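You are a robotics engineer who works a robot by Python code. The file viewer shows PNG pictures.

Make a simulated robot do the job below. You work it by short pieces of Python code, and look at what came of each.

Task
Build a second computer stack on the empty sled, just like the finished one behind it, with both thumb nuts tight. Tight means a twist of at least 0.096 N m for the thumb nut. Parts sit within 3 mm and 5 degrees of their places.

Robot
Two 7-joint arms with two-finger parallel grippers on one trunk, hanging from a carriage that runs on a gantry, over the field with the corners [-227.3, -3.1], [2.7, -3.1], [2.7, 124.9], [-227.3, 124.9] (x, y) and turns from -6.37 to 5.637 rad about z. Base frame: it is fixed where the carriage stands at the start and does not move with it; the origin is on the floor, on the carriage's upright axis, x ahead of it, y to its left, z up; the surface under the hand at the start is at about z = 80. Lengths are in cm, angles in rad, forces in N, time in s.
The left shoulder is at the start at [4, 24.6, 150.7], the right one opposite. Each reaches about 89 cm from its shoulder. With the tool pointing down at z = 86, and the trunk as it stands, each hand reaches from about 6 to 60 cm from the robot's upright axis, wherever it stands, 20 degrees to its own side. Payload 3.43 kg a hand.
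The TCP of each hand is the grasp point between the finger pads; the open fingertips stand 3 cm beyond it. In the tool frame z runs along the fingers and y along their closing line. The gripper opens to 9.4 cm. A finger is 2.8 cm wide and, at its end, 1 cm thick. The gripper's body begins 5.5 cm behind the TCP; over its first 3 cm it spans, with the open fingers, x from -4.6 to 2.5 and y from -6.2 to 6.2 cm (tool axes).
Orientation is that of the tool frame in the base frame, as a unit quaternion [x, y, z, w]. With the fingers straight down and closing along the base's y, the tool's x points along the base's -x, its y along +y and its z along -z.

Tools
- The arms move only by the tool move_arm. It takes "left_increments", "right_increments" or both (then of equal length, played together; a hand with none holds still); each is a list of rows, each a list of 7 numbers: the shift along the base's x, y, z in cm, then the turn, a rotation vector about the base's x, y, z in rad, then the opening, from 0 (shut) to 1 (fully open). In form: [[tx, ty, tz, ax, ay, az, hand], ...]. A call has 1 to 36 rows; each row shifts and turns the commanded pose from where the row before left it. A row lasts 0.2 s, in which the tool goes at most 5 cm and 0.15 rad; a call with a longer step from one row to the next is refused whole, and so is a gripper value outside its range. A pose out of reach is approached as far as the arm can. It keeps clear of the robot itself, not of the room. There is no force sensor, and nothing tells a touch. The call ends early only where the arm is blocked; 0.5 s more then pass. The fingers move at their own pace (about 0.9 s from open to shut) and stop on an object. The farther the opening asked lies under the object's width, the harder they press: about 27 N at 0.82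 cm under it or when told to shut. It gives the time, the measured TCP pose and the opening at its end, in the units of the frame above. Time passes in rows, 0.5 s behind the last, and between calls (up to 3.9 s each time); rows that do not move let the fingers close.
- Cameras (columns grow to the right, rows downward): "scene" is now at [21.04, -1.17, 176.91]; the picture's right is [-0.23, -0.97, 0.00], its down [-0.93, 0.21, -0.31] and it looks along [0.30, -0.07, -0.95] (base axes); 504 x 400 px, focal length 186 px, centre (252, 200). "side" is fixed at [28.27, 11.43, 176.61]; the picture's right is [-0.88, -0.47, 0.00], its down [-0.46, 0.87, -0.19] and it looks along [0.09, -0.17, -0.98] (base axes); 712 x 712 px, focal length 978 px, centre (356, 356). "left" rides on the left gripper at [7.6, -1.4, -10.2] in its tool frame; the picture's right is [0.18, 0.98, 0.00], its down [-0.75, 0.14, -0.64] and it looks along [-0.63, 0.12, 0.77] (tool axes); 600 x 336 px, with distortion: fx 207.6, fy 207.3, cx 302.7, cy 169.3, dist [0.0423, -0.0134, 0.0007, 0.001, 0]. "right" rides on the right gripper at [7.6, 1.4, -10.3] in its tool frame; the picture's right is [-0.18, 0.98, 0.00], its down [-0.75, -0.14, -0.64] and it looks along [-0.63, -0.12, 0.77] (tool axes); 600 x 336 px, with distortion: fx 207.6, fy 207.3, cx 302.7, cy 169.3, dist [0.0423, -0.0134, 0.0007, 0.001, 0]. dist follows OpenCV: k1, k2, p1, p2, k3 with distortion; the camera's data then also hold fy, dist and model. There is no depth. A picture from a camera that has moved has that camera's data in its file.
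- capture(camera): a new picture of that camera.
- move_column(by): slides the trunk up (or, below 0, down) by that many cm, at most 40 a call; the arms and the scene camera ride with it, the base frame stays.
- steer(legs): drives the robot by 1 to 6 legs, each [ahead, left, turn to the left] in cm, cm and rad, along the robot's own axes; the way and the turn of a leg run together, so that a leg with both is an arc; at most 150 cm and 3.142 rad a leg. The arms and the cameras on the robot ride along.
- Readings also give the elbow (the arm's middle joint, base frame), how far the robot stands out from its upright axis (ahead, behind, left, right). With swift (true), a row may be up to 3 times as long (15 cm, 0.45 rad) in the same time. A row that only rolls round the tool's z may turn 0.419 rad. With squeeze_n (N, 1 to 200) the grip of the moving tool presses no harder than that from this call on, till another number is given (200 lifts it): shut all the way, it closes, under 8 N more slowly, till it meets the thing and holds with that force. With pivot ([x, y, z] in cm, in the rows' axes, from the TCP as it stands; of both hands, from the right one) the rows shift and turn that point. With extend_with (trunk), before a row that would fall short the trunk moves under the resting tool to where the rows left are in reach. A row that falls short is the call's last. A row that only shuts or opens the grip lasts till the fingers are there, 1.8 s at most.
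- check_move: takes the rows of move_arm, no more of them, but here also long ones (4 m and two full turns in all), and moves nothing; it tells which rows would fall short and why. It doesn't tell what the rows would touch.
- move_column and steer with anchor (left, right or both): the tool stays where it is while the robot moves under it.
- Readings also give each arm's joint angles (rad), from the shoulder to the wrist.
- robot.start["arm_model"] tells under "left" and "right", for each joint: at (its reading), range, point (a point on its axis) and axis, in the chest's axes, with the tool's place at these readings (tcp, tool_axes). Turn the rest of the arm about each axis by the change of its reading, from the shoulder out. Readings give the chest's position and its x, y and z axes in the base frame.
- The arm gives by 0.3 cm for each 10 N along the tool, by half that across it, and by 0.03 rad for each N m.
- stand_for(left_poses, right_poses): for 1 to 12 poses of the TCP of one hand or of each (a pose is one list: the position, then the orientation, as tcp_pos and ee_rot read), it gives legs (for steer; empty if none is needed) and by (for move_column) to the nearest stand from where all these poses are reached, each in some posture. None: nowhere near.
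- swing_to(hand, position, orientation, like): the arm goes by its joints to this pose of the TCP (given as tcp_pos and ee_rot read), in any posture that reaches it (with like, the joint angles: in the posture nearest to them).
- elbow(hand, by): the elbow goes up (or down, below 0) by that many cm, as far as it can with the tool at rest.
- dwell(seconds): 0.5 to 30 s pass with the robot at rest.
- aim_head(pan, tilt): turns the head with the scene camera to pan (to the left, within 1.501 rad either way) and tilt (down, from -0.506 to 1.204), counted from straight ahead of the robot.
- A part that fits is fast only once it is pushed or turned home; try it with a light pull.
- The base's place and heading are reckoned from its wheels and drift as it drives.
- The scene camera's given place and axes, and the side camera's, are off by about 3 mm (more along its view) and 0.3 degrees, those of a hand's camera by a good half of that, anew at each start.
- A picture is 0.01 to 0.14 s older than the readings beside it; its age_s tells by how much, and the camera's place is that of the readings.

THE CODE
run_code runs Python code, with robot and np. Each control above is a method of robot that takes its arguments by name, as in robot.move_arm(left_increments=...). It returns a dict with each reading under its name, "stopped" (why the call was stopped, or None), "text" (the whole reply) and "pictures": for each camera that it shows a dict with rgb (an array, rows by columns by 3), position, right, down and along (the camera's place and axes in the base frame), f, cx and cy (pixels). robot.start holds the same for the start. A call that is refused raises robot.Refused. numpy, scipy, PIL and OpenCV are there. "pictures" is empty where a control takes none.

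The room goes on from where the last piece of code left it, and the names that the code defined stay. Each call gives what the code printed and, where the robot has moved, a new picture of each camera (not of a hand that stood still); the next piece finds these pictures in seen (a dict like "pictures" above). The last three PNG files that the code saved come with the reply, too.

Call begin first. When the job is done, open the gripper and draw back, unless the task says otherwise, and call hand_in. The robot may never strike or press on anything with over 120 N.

Request:
begin()

```text
The code runs in /workdir/runs/start0.
clock: 0.0
left_tcp_pos: [57.98, 27.5, 106.89]
left_ee_rot: [-0.001, 1.0, 0.0, 0.0]
left_width: 9.39
left_joint angles: [0.464, 0.023, 0.054, 1.306, -0.019, -1.772, -0.04]
left_elbow: [22.02, 25.61, 121.68]
right_tcp_pos: [56.35, -20.94, 109.22]
right_ee_rot: [0.0, 1.0, 0.0, 0.0]
right_width: 9.4
right_joint angles: [1.375, 0.483, -1.717, 1.211, -1.29, -0.079, 2.3]
right_elbow: [34.89, -37.43, 143.96]
trunk travel left (down, up): [-74.0, 4.1]
robot x, y, heading: [0.03, -0.01, -0.004]
stands out: [62.5, 9.4, 33.7, 45.2]
chest position: [-0.07, -0.0, 150.76]
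chest axes: [[1.0, 0.0, 0.0], [0.0, 1.0, 0.0], [0.0, 0.0, 1.0]]
head pan, tilt: [-0.229, 1.255]
at 0 s; pictures: scene, right, left, side
```

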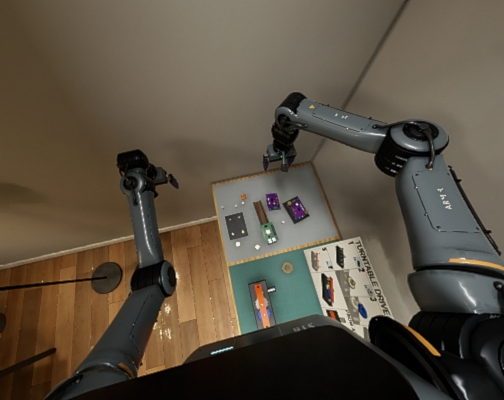

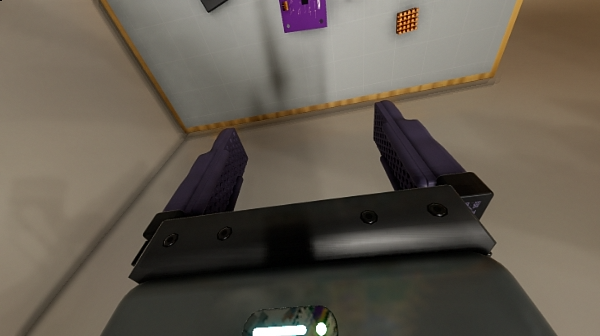

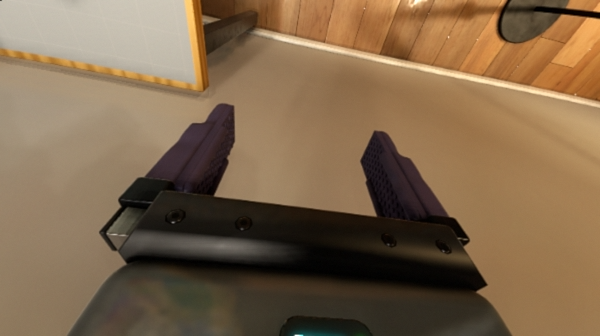

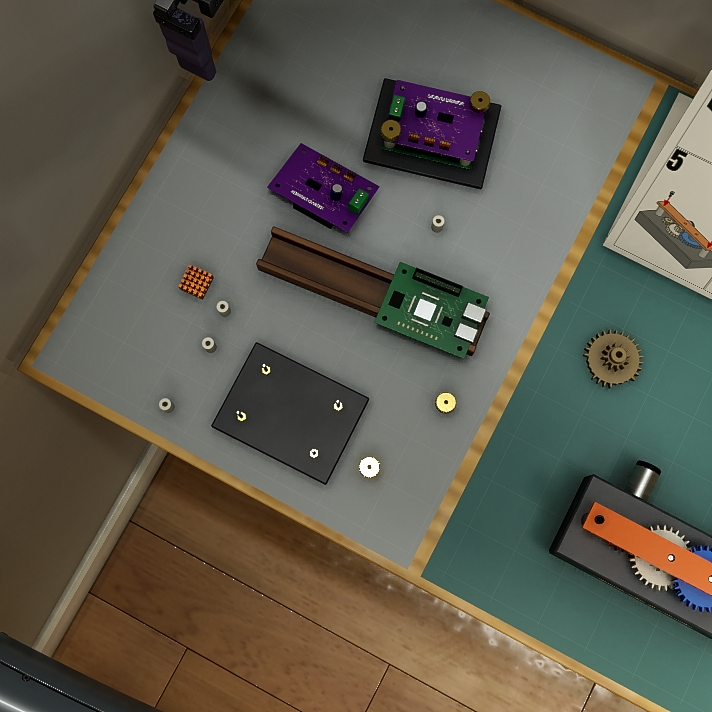

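```python
import numpy as np, cv2, json
from PIL import Image
print(robot.start.keys())
for k,v in robot.start.items():
    if k not in('pictures','text'): print(k,v)
P=robot.start['pictures']
for k,v in P.items():
    print(k,{a:b for a,b in v.items() if a!='rgb'})
def crop(img,x0,y0,x1,y1,s,name):
    im=Image.fromarray(np.asarray(img).astype(np.uint8)).crop((x0,y0,x1,y1))
    im=im.resize((int((x1-x0)*s),int((y1-y0)*s)),Image.BICUBIC); im.save(name)
crop(P['side']['rgb'],340,50,540,250,5,'a.png')
crop(P['side']['rgb'],240,120,520,400,4,'b.png')
crop(P['side']['rgb'],140,240,480,520,3.5,'c.png')
```

```text
dict_keys(['stopped', 'text', 'clock', 'left_tcp_pos', 'left_ee_rot', 'left_width', 'left_joint angles', 'left_elbow', 'right_tcp_pos', 'right_ee_rot', 'right_width', 'right_joint angles', 'right_elbow', 'trunk travel left (down, up)', 'robot x, y, heading', 'stands out', 'chest position', 'chest axes', 'head pan, tilt', 'pictures', 'arm_model'])
stopped None
clock 0.0
left_tcp_pos [57.98, 27.5, 106.89]
left_ee_rot [-0.001, 1.0, 0.0, 0.0]
left_width 9.39
left_joint angles [0.464, 0.023, 0.054, 1.306, -0.019, -1.772, -0.04]
left_elbow [22.02, 25.61, 121.68]
right_tcp_pos [56.35, -20.94, 109.22]
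right_ee_rot [0.0, 1.0, 0.0, 0.0]
right_width 9.4
right_joint angles [1.375, 0.483, -1.717, 1.211, -1.29, -0.079, 2.3]
right_elbow [34.89, -37.43, 143.96]
trunk travel left (down, up) [-74.0, 4.1]
robot x, y, heading [0.03, -0.01, -0.004]
stands out [62.5, 9.4, 33.7, 45.2]
chest position [-0.07, -0.0, 150.76]
chest axes [[1.0, 0.0, 0.0], [0.0, 1.0, 0.0], [0.0, 0.0, 1.0]]
head pan, tilt [-0.229, 1.255]
arm_model {'left': {'at': [0.46513, 0.02286, 0.05411, 1.30586, -0.01937, -1.77151, -0.03962], 'range': [[-1.15192, 2.96706], [-0.40143, 2.56563], [-2.56563, 2.56563], [0.03491, 2.51327], [-1.46608, 1.46608], [-2.00713, 2.00713], [-3.00197, 3.00197]], 'point': [[4.0, 17.32, 0.0], [4.0, 24.62, 0.0], [8.56, 24.85, -9.08], [21.98, 25.56, -28.87], [50.29, 27.23, -26.29], [57.94, 27.53, -24.73], [57.94, 27.53, -30.23]], 'axis': [[0.0, -1.0, 0.0], [0.8938, 0.0, 0.4485], [-0.4484, -0.0228, 0.8936], [0.0585, -0.9983, 0.0039], [-0.1992, -0.0079, 0.9799], [0.0395, -0.9992, 0.0], [-0.0001, 0.0, 1.0]], 'slides': [False, False, False, False, False, False, False], 'tcp': [57.94, 27.53, -43.73], 'tool_axes': [[-1.0, 0.0001, -0.0001], [0.0001, 1.0, 0.0], [0.0001, 0.0, -1.0]]}, 'right': {'at': [1.37532, 0.48258, -1.71671, 1.21108, -1.28893, -0.07889, 2.30069], 'range': [[-1.15192, 2.96706], [-0.40143, 2.56563], [-2.56563, 2.56563], [0.03491, 2.51327], [-1.46608, 1.46608], [-2.00713, 2.00713], [-3.00197, 3.00197]], 'point': [[4.0, -17.32, 0.0], [4.0, -24.62, 0.0], [12.83, -29.34, -1.75], [34.76, -37.6, -6.55], [56.68, -21.33, -14.66], [56.26, -20.87, -22.45], [56.26, -20.87, -27.95]], 'axis': [[0.0, -1.0, 0.0], [-0.1943, 0.0, -0.9809], [0.8689, -0.4641, -0.1721], [0.2584, 0.1288, 0.9574], [0.6646, -0.7429, -0.0794], [0.7453, 0.6668, -0.0004], [-0.0007, 0.0002, -1.0]], 'slides': [False, False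, False, False, False, False, False], 'tcp': [56.25, -20.87, -41.45], 'tool_axes': [[-1.0, 0.0001, 0.0007], [0.0001, 1.0, 0.0002], [-0.0007, 0.0002, -1.0]]}}
scene {'position': array([ 21.04,  -1.17, 176.91]), 'right': array([-0.2261, -0.9741,  0.    ]), 'down': array([-0.9257,  0.2149, -0.3112]), 'along': array([ 0.3031, -0.0704, -0.9503]), 'f': 186.2, 'cx': 252.0, 'cy': 200.0, 'age_s': 0.035}
right {'position': array([ 48.66, -19.47, 119.52]), 'right': array([1.834e-01, 9.831e-01, 7.000e-04]), 'down': array([ 0.7543, -0.1411,  0.6412]), 'along': array([ 0.6304, -0.1171, -0.7674]), 'f': 207.6, 'cx': 302.7, 'cy': 169.3, 'fy': 207.3, 'dist': array([ 0.0423, -0.0134,  0.0007,  0.001 ,  0.    ]), 'model': 'radial', 'age_s': 0.043}
left {'position': array([ 50.24,  26.04, 117.04]), 'right': array([-0.1849,  0.9827,  0.0014]), 'down': array([0.7532, 0.1408, 0.6425]), 'along': array([ 0.6313,  0.1199, -0.7663]), 'f': 207.6, 'cx': 302.7, 'cy': 169.3, 'fy': 207.3, 'dist': array([ 0.0423, -0.0134,  0.0007,  0.001 ,  0.    ]), 'model': 'radial', 'age_s': 0.039}
side {'position': array([ 28.27,  11.43, 176.61]), 'right': array([-0.8827, -0.4699,  0.    ]), 'down': array([-0.4609,  0.8658, -0.1947]), 'along': array([ 0.0915, -0.1719, -0.9809]), 'f': 978.1, 'cx': 356.0, 'cy': 356.0, 'age_s': 0.025}
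at 0 s; pictures: a.png, b.png, c.png
```

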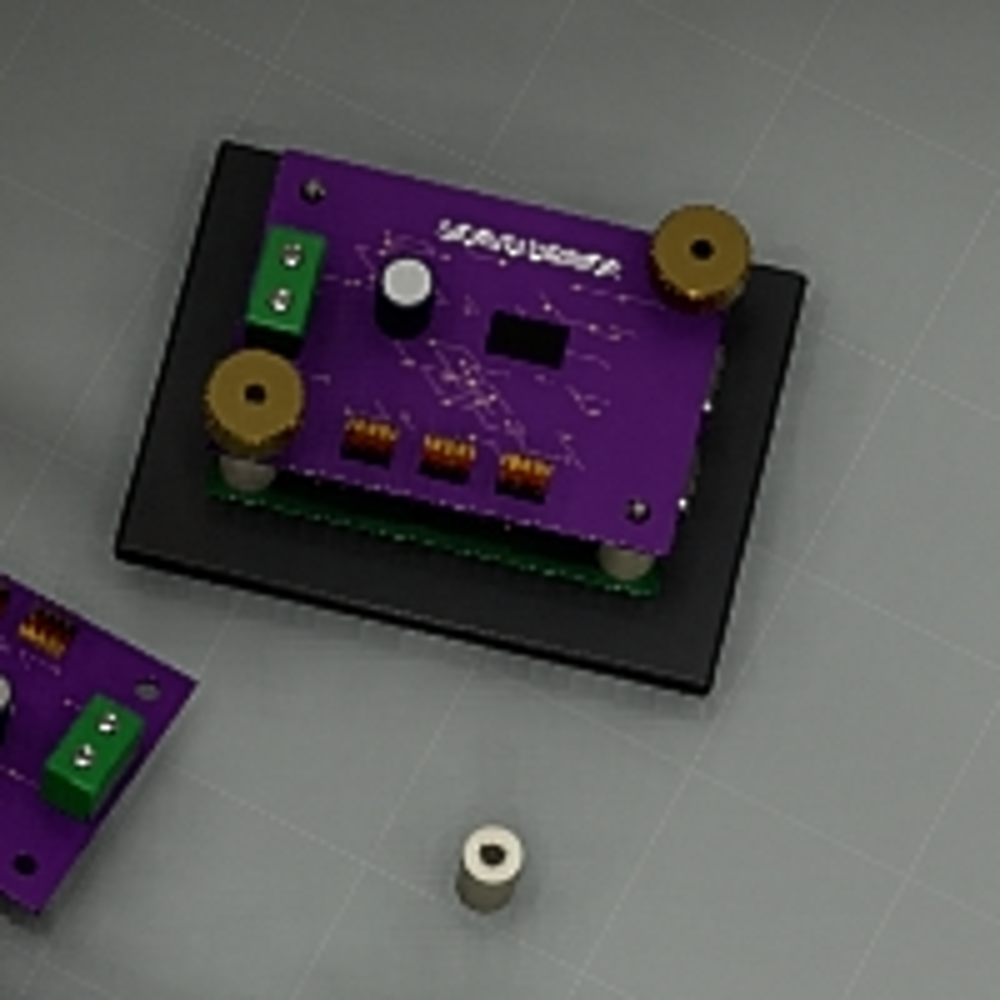

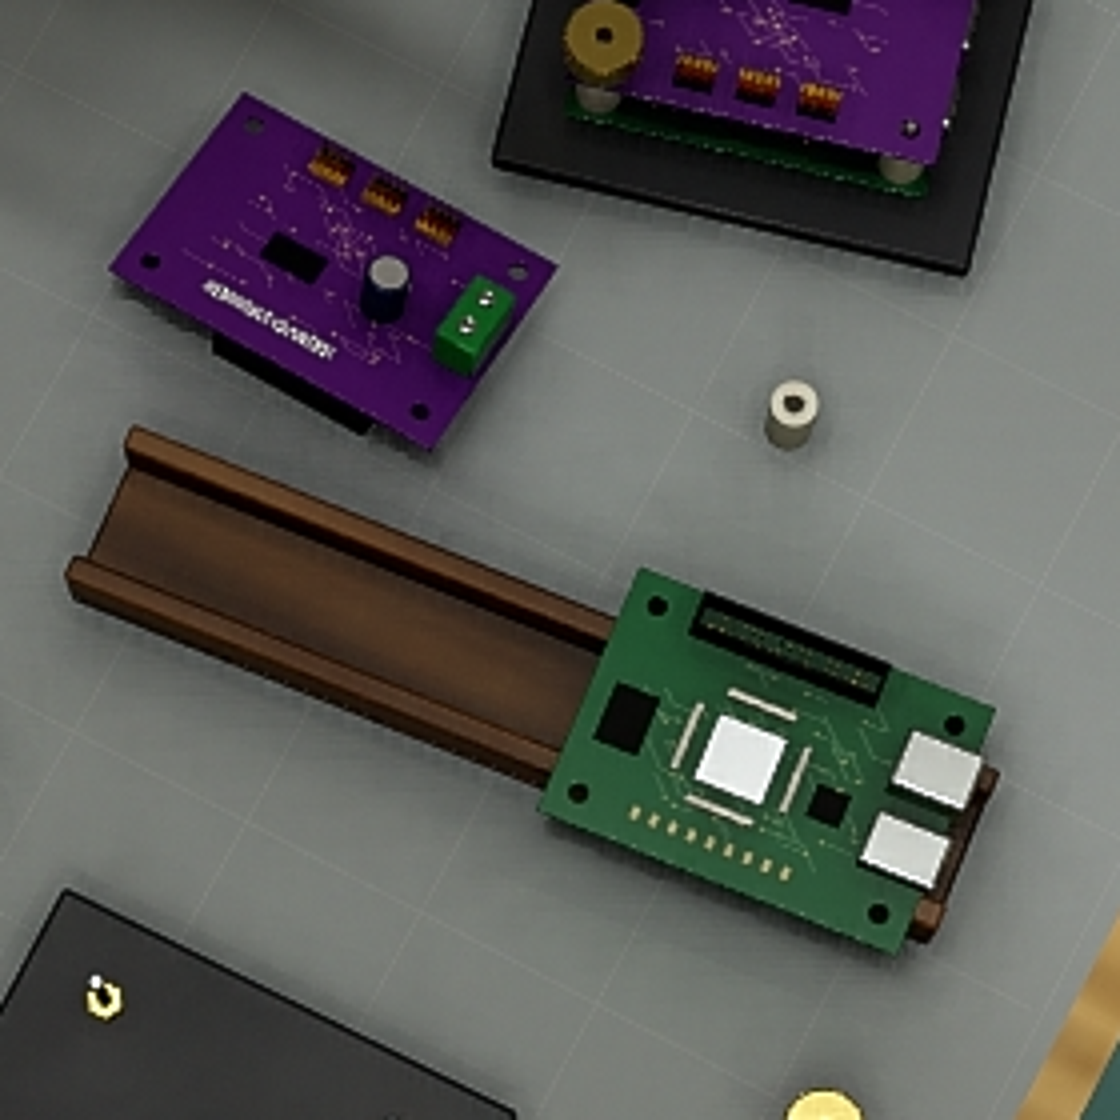

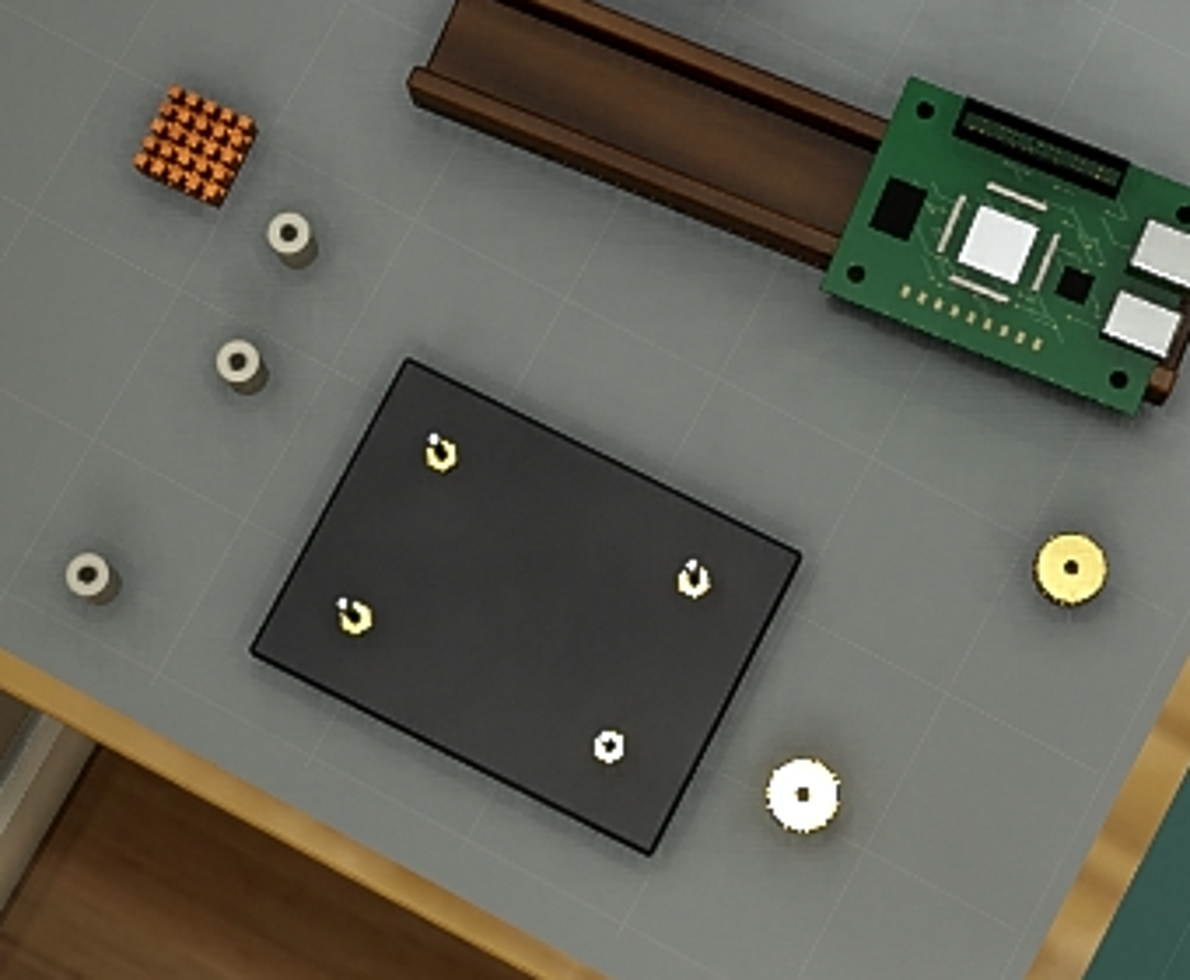

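```python
from scipy.spatial.transform import Rotation as R
def ray(c,u,v):
    if 'dist' in c and c.get('dist') is not None:
        K=np.array([[c['f'],0,c['cx']],[0,c.get('fy',c['f']),c['cy']],[0,0,1.]])
        p=cv2.undistortPoints(np.array([[[u,v]]],float),K,np.array(c['dist'],float))[0,0]
        x,y=p
    else:
        x=(u-c['cx'])/c['f']; y=(v-c['cy'])/c['f']
    d=x*np.array(c['right'])+y*np.array(c['down'])+np.array(c['along'])
    return np.array(c['position'],float),d/np.linalg.norm(d)
def hit(c,u,v,z):
    o,d=ray(c,u,v); return o+d*(z-o[2])/d[2]
def proj(c,p):
    p=np.atleast_2d(np.array(p,float))-np.array(c['position'])
    X=np.stack([p@np.array(c['right']),p@np.array(c['down']),p@np.array(c['along'])],1)
    K=np.array([[c['f'],0,c['cx']],[0,c.get('fy',c['f']),c['cy']],[0,0,1.]])
    d=np.array(c['dist'],float) if c.get('dist') is not None else np.zeros(5)
    return cv2.projectPoints(X,np.zeros(3),np.zeros(3),K,d)[0][:,0]
S0=P['side']
for n,(u,v,z) in dict(sl1=(256.5,343,80.6),sl2=(368.5,398.5,80.6),sl3=(326,484,80.6),sl4=(212,426,80.6),
   st1=(266,370,81),st2=(338,405.5,81),st3=(314,453,81),st4=(241.5,416,81),
   nut1=(446,402,81),nut2=(369.5,467,81),sp1=(222.5,306.5,81.5),sp2=(208,343,81.5),sp3=(165,404,81.5),sp4=(438.5,221,81.5),hs=(196,281,81),
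   g1=(404.3,271.5,81.5),g2=(478.5,301,81.5),g3=(459.5,348.5,81.5),g4=(384.5,318,81.5),
   p1=(303.5,151,81),p2=(369.5,188,81),p3=(345,223,81),p4=(277.5,185,81),
   m1=(402.6,88,83.5),m2=(480.4,100,84),m3=(467.6,152,83.5),m4=(391,128.8,84),
   tc1=(20,370,80),tc2=(420,575,80),tc3=(672,85,80),rail1=(273,228,81),rail2=(257,263,81)).items():
    print(n,hit(S0,u,v,z).round(2))
crop(P['scene']['rgb'],190,140,400,350,5,'a.png')
```

```text
sl1 [46.66 -1.88 80.6 ]
sl2 [34.11 -2.18 80.6 ]
sl3 [33.83  7.21 80.6 ]
sl4 [46.46  7.5  80.6 ]
st1 [44.42  0.13 81.  ]
st2 [36.42 -0.1  81.  ]
st3 [36.27  5.13 81.  ]
st4 [44.31  5.29 81.  ]
nut1 [27.17 -5.41 81.  ]
nut2 [30.84  3.79 81.  ]
sp1 [51.32 -3.42 81.5 ]
sp2 [50.75  0.51 81.5 ]
sp3 [51.44  7.81 81.5 ]
sp4 [ 36.31 -21.57  81.5 ]
hs [55.12 -4.55 81.  ]
g1 [ 36.92 -15.2   81.5 ]
g2 [ 28.94 -15.97  81.5 ]
g3 [ 28.43 -10.74  81.5 ]
g4 [36.45 -9.99 81.5 ]
p1 [ 52.22 -21.94  81.  ]
p2 [ 44.26 -21.58  81.  ]
p3 [ 44.71 -17.05  81.  ]
p4 [ 52.8 -17.4  81. ]
m1 [ 45.91 -31.89  83.5 ]
m2 [ 38.22 -34.21  84.  ]
m3 [ 36.88 -28.78  83.5 ]
m4 [ 44.8  -27.15  84.  ]
tc1 [66.39 11.62 80.  ]
tc2 [21.72 10.6  80.  ]
tc3 [ 21.39 -47.31  80.  ]
rail1 [ 50.96 -13.12  81.  ]
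rail2 [50.59 -9.1  81.  ]
at 0 s; pictures: a.png
```

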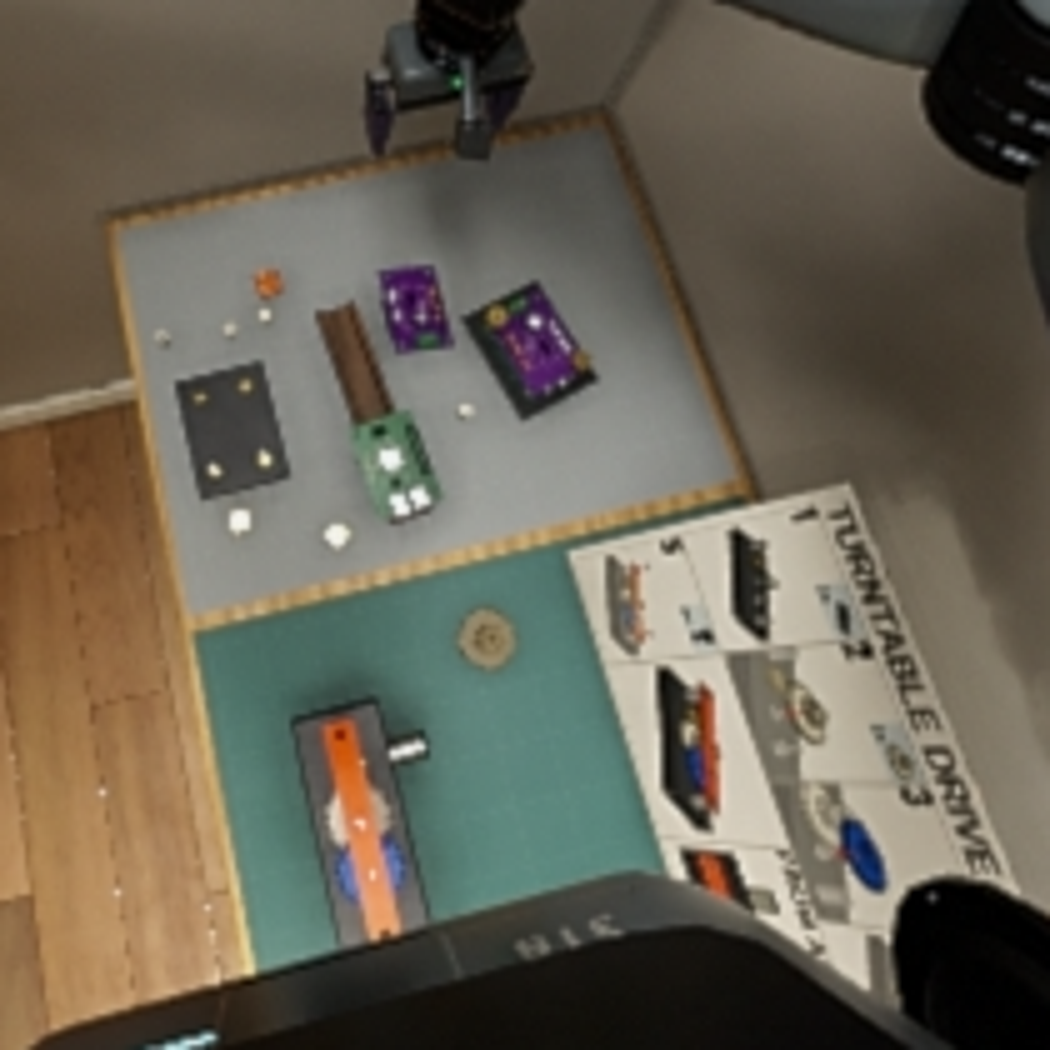

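```python
L0=P['left'];R0=P['right'];C0=P['scene']
for u,v in [(260,36),(400,60),(590,104)]: print('base board L',hit(L0,u,v,0).round(1),hit(L0,u,v-4,0).round(1))
for u,v in [(165,455),(55,650)]: print('base board S',hit(S0,u,v,0).round(1))
for u,v in [(185,133),(493,80),(100,0),(521,5)]: print('table R',hit(R0,u,v,80).round(1))
for u,v in [(211,183),(312,161),(341,238)]: print('table scene',hit(C0,u,v,80).round(1))
# corner line of the room
for (c,u,v) in [(C0,408,2),(C0,345,108),(R0,20,310),(R0,180,142)]:
    o,d=ray(c,u,v); print(o,d)
def plane(c,a,b):
    o,d1=ray(c,*a);_,d2=ray(c,*b);n=np.cross(d1,d2);n/=np.linalg.norm(n);return o,n
o1,n1=plane(C0,(408,2),(345,108));o2,n2=plane(R0,(20,310),(180,142))
print(n1,n2)
print(np.linalg.solve(np.array([n1[:2],n2[:2]]),np.array([n1[:2]@o1[:2],n2[:2]@o2[:2]])))
r=robot.check_move(right_increments=[[-16,5,-14,0,0,0,1]]);print(r['text'])
r=robot.check_move(left_increments=[[-17,-25,-22,0,0,0,1]]);print(r['text'])
```

```text
base board L [69.3  9.2  0. ] [67.7  9.1  0. ]
base board L [66.8 79.2 -0. ] [65.2 78.3  0. ]
base board L [ 69.  195.3   0. ] [ 67.1 192.9  -0. ]
base board S [66.6 12.8  0. ]
base board S [66.4 51.   0. ]
table R [ 66.5 -48.4  80. ]
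table R [66.9 11.7 80. ]
table R [ 44.3 -48.5  80. ]
table R [56.1 11.6 80. ]
table scene [67.  11.9 80. ]
table scene [ 67.5 -48.2  80. ]
table scene [ 21.6 -48.2  80. ]
[ 21.04  -1.17 176.91] [ 0.65241477 -0.6625113  -0.36801324]
[ 21.04  -1.17 176.91] [ 0.52987224 -0.54260006 -0.65178262]
[ 48.66 -19.47 119.52] [ 0.49426833 -0.84761449 -0.19299868]
[ 48.66 -19.47 119.52] [ 0.3645372  -0.57753729 -0.73045418]
[ 0.70997259  0.70417136 -0.00903469] [0.86711284 0.49648802 0.04018671]
[ 61.59258942 -42.05667677]
every row is in reach
every row is in reach
at 0 s; pictures: scene, side
```

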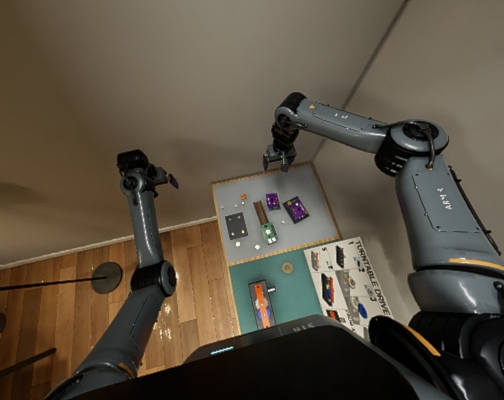

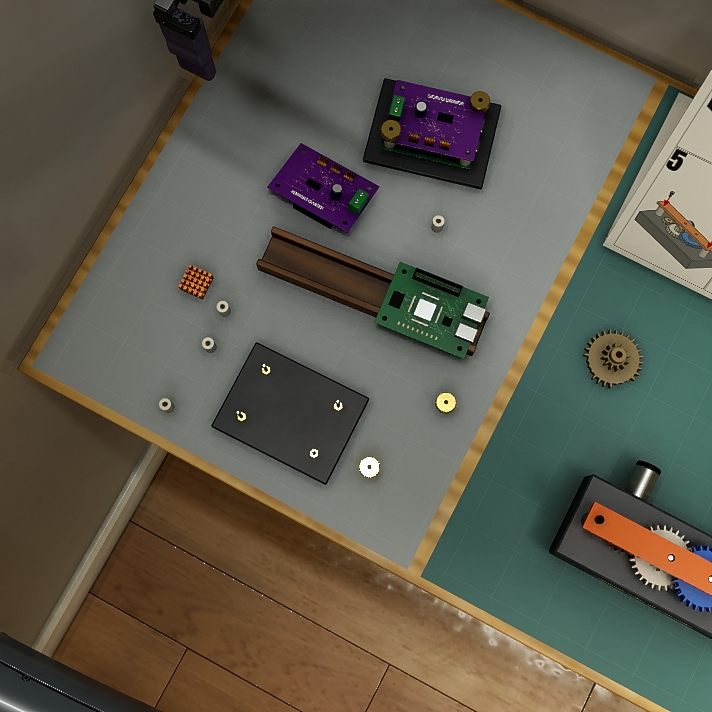

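```python
ST={'last':robot.start}
def show(r,hands=('left','right')):
    s=f"t={r.get('clock')} stopped={r.get('stopped')}"
    for h in hands:
        if h+'_tcp_pos' in r:
            s+=f"\n {h}: p={r[h+'_tcp_pos']} q={r[h+'_ee_rot']} w={r[h+'_width']} el={r.get(h+'_elbow')} j={r.get(h+'_joint angles')}"
    s+=f"\n out={r.get('stands out')} chest={r.get('chest position')}"
    print(s)
r=robot.steer(legs=[[0,7,0]]);ST['last']=r
print(r['text'])
```

```text
clock: 1.3
left_tcp_pos: [57.94, 34.63, 106.91]
left_ee_rot: [-0.001, 1.0, 0.0, 0.0]
left_width: 9.39
left_joint angles: [0.464, 0.023, 0.054, 1.306, -0.019, -1.772, -0.04]
left_elbow: [21.95, 32.52, 121.76]
right_tcp_pos: [56.32, -13.81, 109.17]
right_ee_rot: [0.0, 1.0, 0.0, 0.0]
right_width: 9.4
right_joint angles: [1.375, 0.483, -1.717, 1.211, -1.29, -0.079, 2.3]
right_elbow: [34.76, -30.46, 144.23]
trunk travel left (down, up): [-74.0, 4.1]
robot x, y, heading: [0.02, 7.14, 0.001]
stands out: [62.5, 9.4, 33.7, 45.2]
chest position: [0.08, 7.03, 150.74]
chest axes: [[1.0, 0.0002, 0.0], [-0.0002, 1.0, 0.0001], [0.0, -0.0001, 1.0]]
head pan, tilt: [-0.229, 1.255]
at 1 s; pictures: scene, right, left, side
```

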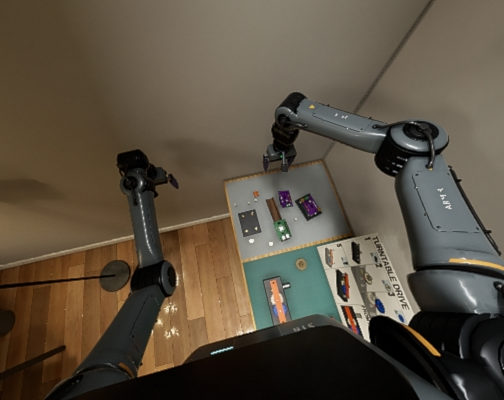

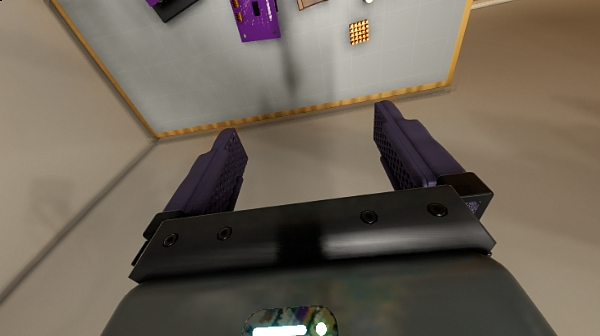

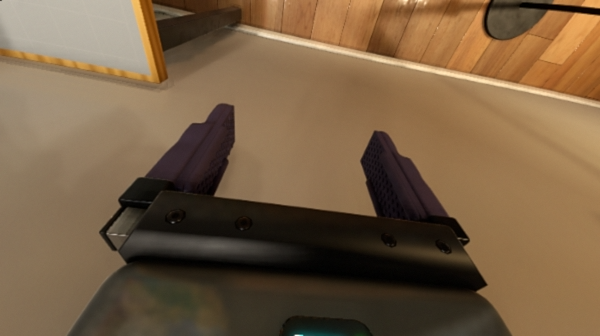

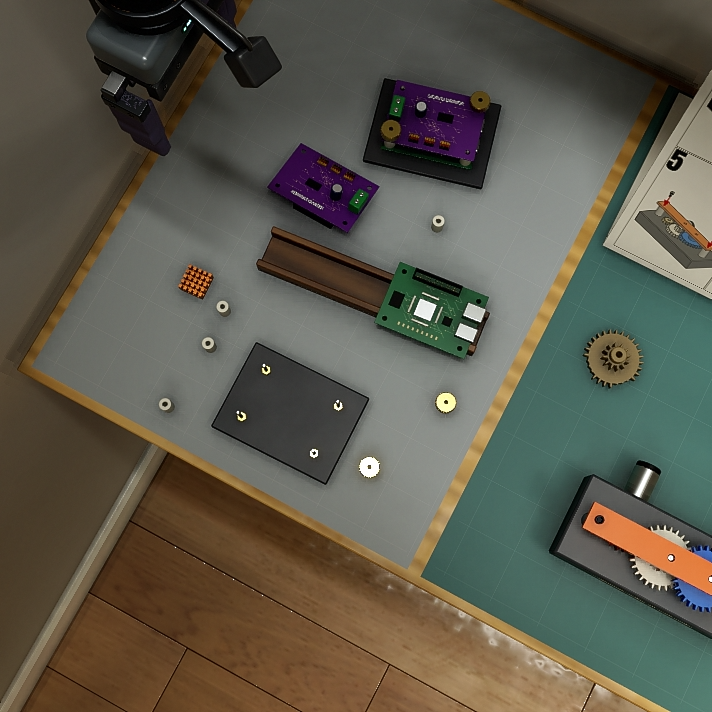

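```python
RD=R.from_quat([0,1,0,0])
def down(yaw_deg,tilt_deg=0):
    # tilt>0 leans the fingers toward the camera's looking direction (tool -x)
    return R.from_euler('z',yaw_deg,degrees=True)*R.from_euler('y',-tilt_deg,degrees=True)*RD
CMD={'left':[np.array([57.95,34.57,106.92]),RD],'right':[np.array([56.3,-13.84,109.22]),RD]}
GRIP={'left':1.0,'right':1.0}
LOG=[]
def meas(h,r=None):
    r=r or ST['last']
    return np.array(r[h+'_tcp_pos'],float),R.from_quat(r[h+'_ee_rot'])
def resync(h):
    p,q=meas(h);CMD[h]=[p,q]
def plan(h,pos=None,rot=None,grip=None,v=3.0,w=0.13,n=None,start=None):
    p0,q0=start or CMD[h]
    pos=p0 if pos is None else np.array(pos,float)
    rot=q0 if rot is None else rot
    g=GRIP[h] if grip is None else grip
    dp=pos-p0; rv=(rot*q0.inv()).as_rotvec()
    if n is None: n=max(1,int(np.ceil(np.linalg.norm(dp)/v-1e-9)),int(np.ceil(np.linalg.norm(rv)/w-1e-9)))
    return [[*map(float,dp/n),*map(float,rv/n),float(g)] for i in range(n)]
def run(left=None,right=None,quiet=False,**kw):
    rows={k:list(v) for k,v in (('left',left),('right',right)) if v}
    N=max(len(v) for v in rows.values())
    for k,v in rows.items():
        while len(v)<N: v.append([0,0,0,0,0,0,v[-1][6]])
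    for i in range(0,N,36):
        a={k+'_increments':v[i:i+36] for k,v in rows.items()}
        r=robot.move_arm(**a,**kw);ST['last']=r
        for k,v in rows.items():
            for row in v[i:i+36]:
                CMD[k]=[CMD[k][0]+np.array(row[:3]),R.from_rotvec(row[3:6])*CMD[k][1]];GRIP[k]=row[6]
        if r['stopped']:
            print('STOPPED',r['stopped']);print(r['text']);break
    for k in rows:
        p,q=meas(k)
        LOG.append((k,CMD[k][0].copy(),CMD[k][1],p,q,r[k+'_joint angles']))
        if not quiet:
            print(f"{k} t={r['clock']} cmd={CMD[k][0].round(2)} err={(p-CMD[k][0]).round(2)} rerr={(q*CMD[k][1].inv()).as_rotvec().round(3)} w={r[k+'_width']} el={r[k+'_elbow']} j={r[k+'_joint angles']} chz={r['chest position'][2]}")
    return r
def go(h,pos=None,rot=None,grip=None,v=3.0,w=0.13,n=None,quiet=False,hold=0,**kw):
    rows=plan(h,pos,rot,grip,v,w,n)
    rows+= [[0,0,0,0,0,0,rows[-1][6]]]*hold
    return run(**{h:rows},quiet=quiet,**kw)
def rel(h,d,**kw): return go(h,CMD[h][0]+np.array(d,float),**kw)
r=go('right',[44,-12,105])
r=robot.elbow(hand='right',by=-20);ST['last']=r;print(r['text'])
```

```text
right t=2.7 cmd=[ 44. -12. 105.] err=[-0.06  0.08  0.12] rerr=[ 0.    -0.002  0.   ] w=9.4 el=[31.2, -35.63, 141.11] j=[1.251, 0.651, -1.726, 1.686, -1.248, -0.291, 2.578] chz=150.58
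clock: 3.8
left_tcp_pos: [57.96, 34.64, 106.92]
left_ee_rot: [-0.001, 1.0, 0.0, 0.0]
left_width: 9.39
left_joint angles: [0.466, 0.023, 0.054, 1.309, -0.019, -1.773, -0.04]
left_elbow: [21.97, 32.55, 121.64]
right_tcp_pos: [43.93, -11.92, 105.12]
right_ee_rot: [0.0, 1.0, 0.0, 0.0]
right_width: 9.4
right_joint angles: [1.011, 0.651, -1.374, 1.644, -1.44, -0.447, 2.491]
right_elbow: [28.84, -35.3, 136.03]
right hand out of reach, approached as far as the arm can: row 1
trunk travel left (down, up): [-74.0, 4.1]
robot x, y, heading: [0.02, 7.16, 0.001]
stands out: [62.6, 9.4, 33.7, 50.3]
chest position: [-0.02, 7.07, 150.61]
chest axes: [[1.0, 0.0001, 0.0001], [-0.0001, 1.0, 0.0], [-0.0001, 0.0, 1.0]]
head pan, tilt: [-0.229, 1.255]
at 4 s; pictures: scene, right, side
```

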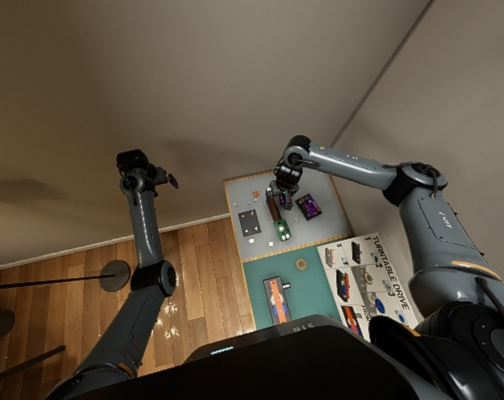

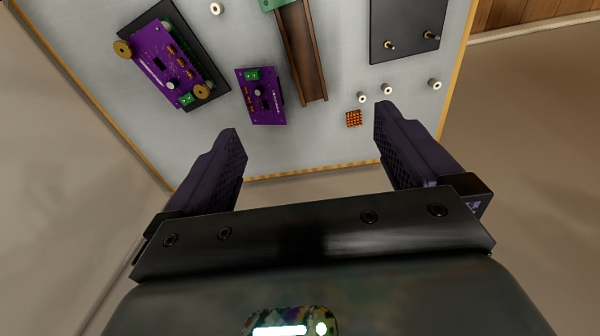

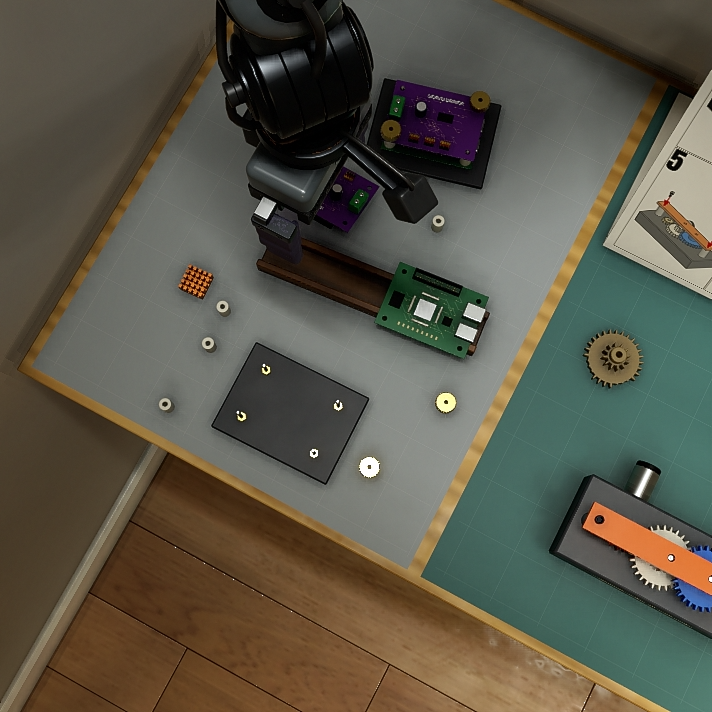

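```python
from scipy.optimize import least_squares
AM=robot.start['arm_model']
def fk(h,q,chest=None):
    m=AM[h]; T=np.eye(4); pts=[]
    for i in range(7):
        a=np.array(m['axis'][i]);a/=np.linalg.norm(a);p=np.array(m['point'][i])
        pts.append(T[:3,:3]@p+T[:3,3])
        Ri=R.from_rotvec(a*(q[i]-m['at'][i])).as_matrix();Ti=np.eye(4);Ti[:3,:3]=Ri;Ti[:3,3]=p-Ri@p
        T=T@Ti
    ch=np.array(ST['last']['chest position']) if chest is None else np.array(chest)
    tcp=T[:3,:3]@np.array(m['tcp'])+T[:3,3]+ch
    Rm=T[:3,:3]@np.array(m['tool_axes']).T
    return tcp,R.from_matrix(Rm),np.array(pts)+ch
def ik(h,pos,rot,q0,wreg=0.3):
    rg=np.array(AM[h]['range']);q0=np.clip(np.array(q0,float),rg[:,0]+1e-3,rg[:,1]-1e-3)
    def f(q):
        p,r,_=fk(h,q);return np.r_[(p-pos),30*(r*rot.inv()).as_rotvec(),wreg*(q-q0)]
    s=least_squares(f,q0,bounds=(rg[:,0],rg[:,1]));return s.x,np.linalg.norm(s.fun[:6])
qn=np.array(ST['last']['right_joint angles'])
print(fk('right',qn)[0])
qt,e=ik('right',np.array([44,-12,105.]),RD,[0.3,0.1,0,1.5,0,-1.7,0]);print(qt.round(2),e)
for s in np.linspace(0,1,11):
    p,rr,pts=fk('right',qn+(qt-qn)*s);print(p.round(1),rr.apply([0,0,1]).round(2),pts[3].round(1),pts[5].round(1))
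```

```text
[ 44.00652092 -12.05536129 105.07501156]
[ 0.05  0.   -0.15  1.8   0.04 -1.85  0.11] 0.0020478092668585646
[ 44.  -12.1 105.1] [-0. -0. -1.] [ 28.7 -35.6 135.8] [ 44.  -12.  124.1]
[ 47.   -5.3 105.8] [ 0.17  0.13 -0.98] [ 28.3 -33.8 133.2] [ 43.8  -7.9 124.3]
[ 49.7   0.  107.6] [ 0.32  0.23 -0.92] [ 27.4 -32.  130.6] [ 43.6  -4.4 125.1]
[ 52.2   3.5 110.1] [ 0.45  0.28 -0.85] [ 26.1 -30.1 128.1] [ 43.7  -1.8 126.2]
[ 54.4   4.8 112.4] [ 0.55  0.26 -0.79] [ 24.5 -28.3 125.7] [ 43.9  -0.2 127.4]
[ 56.    4.  113.9] [ 0.61  0.2  -0.76] [ 22.5 -26.4 123.5] [ 44.4   0.2 128.4]
[ 56.7   1.5 114.2] [ 0.62  0.1  -0.78] [ 20.3 -24.5 121.6] [ 45.   -0.4 129.1]
[ 55.9  -2.  113.2] [ 0.55  0.01 -0.84] [ 17.7 -22.7 119.9] [ 45.5  -2.1 129.1]
[ 53.6  -5.8 111. ] [ 0.41 -0.05 -0.91] [ 14.9 -20.9 118.6] [ 45.7  -4.8 128.2]
[ 49.5  -9.3 108. ] [ 0.22 -0.06 -0.97] [ 12.  -19.  117.6] [ 45.3  -8.1 126.5]
[ 44. -12. 105.] [-0.  0. -1.] [  8.8 -17.2 116.9] [ 44. -12. 124.]
at 4 s; pictures: none, as the robot has not moved
```

```python
r=go('right',[41,-12,102])
qn=np.array(ST['last']['right_joint angles'])
qt,e=ik('right',np.array([41,-12,100.]),RD,[0.1,0.15,-0.3,1.6,0,-1.7,0]);print(qt.round(2),e)
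print(np.array([fk('right',qn+(qt-qn)*s)[0] for s in np.linspace(0,1,11)]).round(1))
r=robot.swing_to(hand='right',position=[41,-12,100],orientation=[0,1,0,0],like=list(map(float,qt)));ST['last']=r;print(r['text'])
CMD['right']=[np.array([41,-12,100.]),RD]
```

```text
right t=4.5 cmd=[ 41. -12. 102.] err=[-0.02  0.03 -0.02] rerr=[0. 0. 0.] w=9.4 el=[28.22, -36.23, 135.97] j=[1.018, 0.681, -1.518, 1.702, -1.312, -0.457, 2.522] chz=150.67
[-0.05  0.03 -0.19  1.77  0.12 -1.72  0.07] 0.0012083505595592773
[[ 40.8 -12.  102.1]
 [ 43.5  -4.8 102.7]
 [ 46.1   1.  104.5]
 [ 48.6   4.9 106.9]
 [ 50.9   6.5 109.1]
 [ 52.7   5.9 110.5]
 [ 53.7   3.4 110.6]
 [ 53.3  -0.2 109.3]
 [ 51.1  -4.5 106.7]
 [ 46.9  -8.6 103.4]
 [ 41.  -12.  100. ]]
clock: 7.9
left_tcp_pos: [57.94, 34.64, 106.89]
left_ee_rot: [-0.001, 1.0, 0.0, 0.0]
left_width: 9.39
left_joint angles: [0.464, 0.023, 0.054, 1.306, -0.019, -1.772, -0.04]
left_elbow: [22.15, 32.49, 121.69]
right_tcp_pos: [40.97, -12.06, 100.0]
right_ee_rot: [-0.001, 1.0, -0.001, 0.001]
right_width: 9.4
right_joint angles: [-0.052, 0.026, -0.185, 1.777, 0.103, -1.719, 0.082]
right_elbow: [5.21, -18.08, 116.93]
trunk travel left (down, up): [-74.0, 4.1]
robot x, y, heading: [0.02, 7.16, 0.001]
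stands out: [62.5, 9.4, 33.7, 30.7]
chest position: [-0.01, 7.12, 150.6]
chest axes: [[1.0, 0.0001, 0.0], [-0.0001, 1.0, 0.0], [0.0, 0.0, 1.0]]
head pan, tilt: [-0.229, 1.255]
at 8 s; pictures: scene, right, side
```

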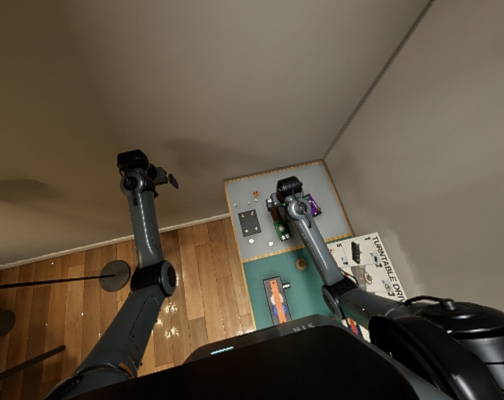

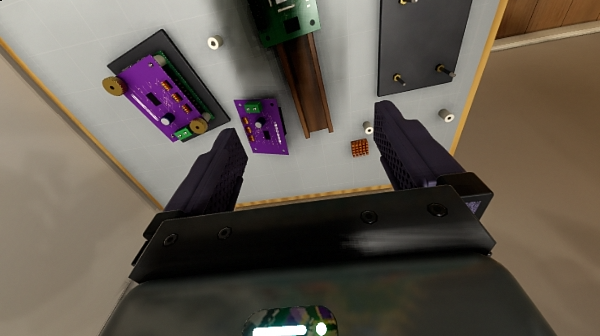

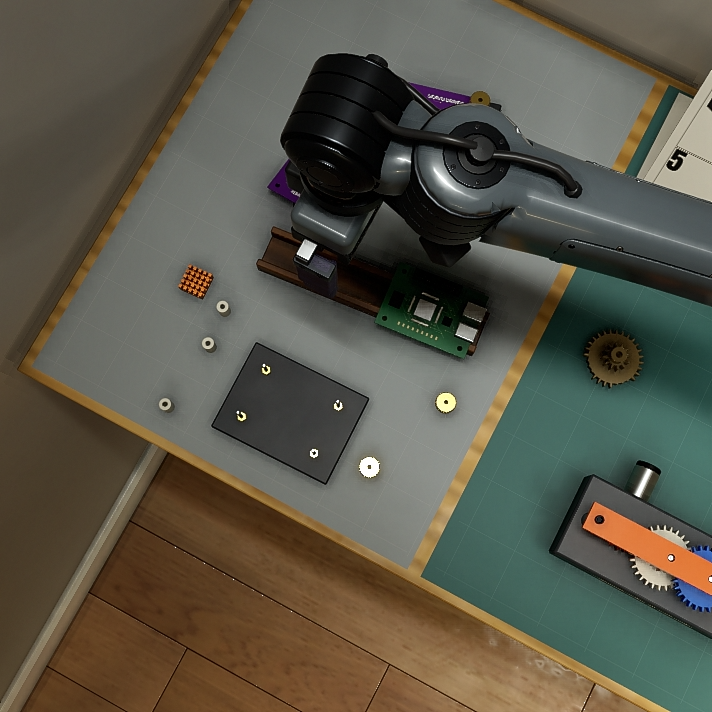

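```python
V={}
def snap(h,name=None):
    r=robot.capture(camera=h);c=dict(r['pictures'][h])
    if h in CMD:
        c['cmd']=(CMD[h][0].copy(),CMD[h][1]);c['hand']=h
        c['meas']=meas(h); c['width']=ST['last'][h+'_width']
    if name: V[name]=c
    return c
def big(c,name,s=2.5,box=None,gamma=1.0):
    img=np.asarray(c['rgb']);H,W=img.shape[:2]
    if gamma!=1: img=(255*(img/255.)**gamma).astype(np.uint8)
    box=box or (0,0,W,H);crop(img,*box,s,name)
go('right',[41,-24,92],down(-78));snap('right','m1');big(V['m1'],'a.png')
go('right',[41.5,-31,91],down(-78));snap('right','m2');big(V['m2'],'b.png')
print(robot.capture(camera='right').keys())
```

```text
right t=10.6 cmd=[ 41. -24.  92.] err=[-0.01  0.22  0.04] rerr=[ 0.003 -0.003  0.   ] w=9.4 el=[7.12, -16.08, 116.87] j=[0.0, -0.052, 0.113, 1.504, 0.581, -1.484, 0.668] chz=150.6
right t=11.7 cmd=[ 41.5 -31.   91. ] err=[-0.03 -0.    0.  ] rerr=[ 0.006 -0.002  0.003] w=9.4 el=[9.18, -17.12, 117.33] j=[0.073, -0.04, 0.321, 1.405, 0.475, -1.449, 0.567] chz=150.6
dict_keys(['stopped', 'text', 'taken', 'pictures'])
at 12 s; pictures: scene, right, side, a.png, b.png
```

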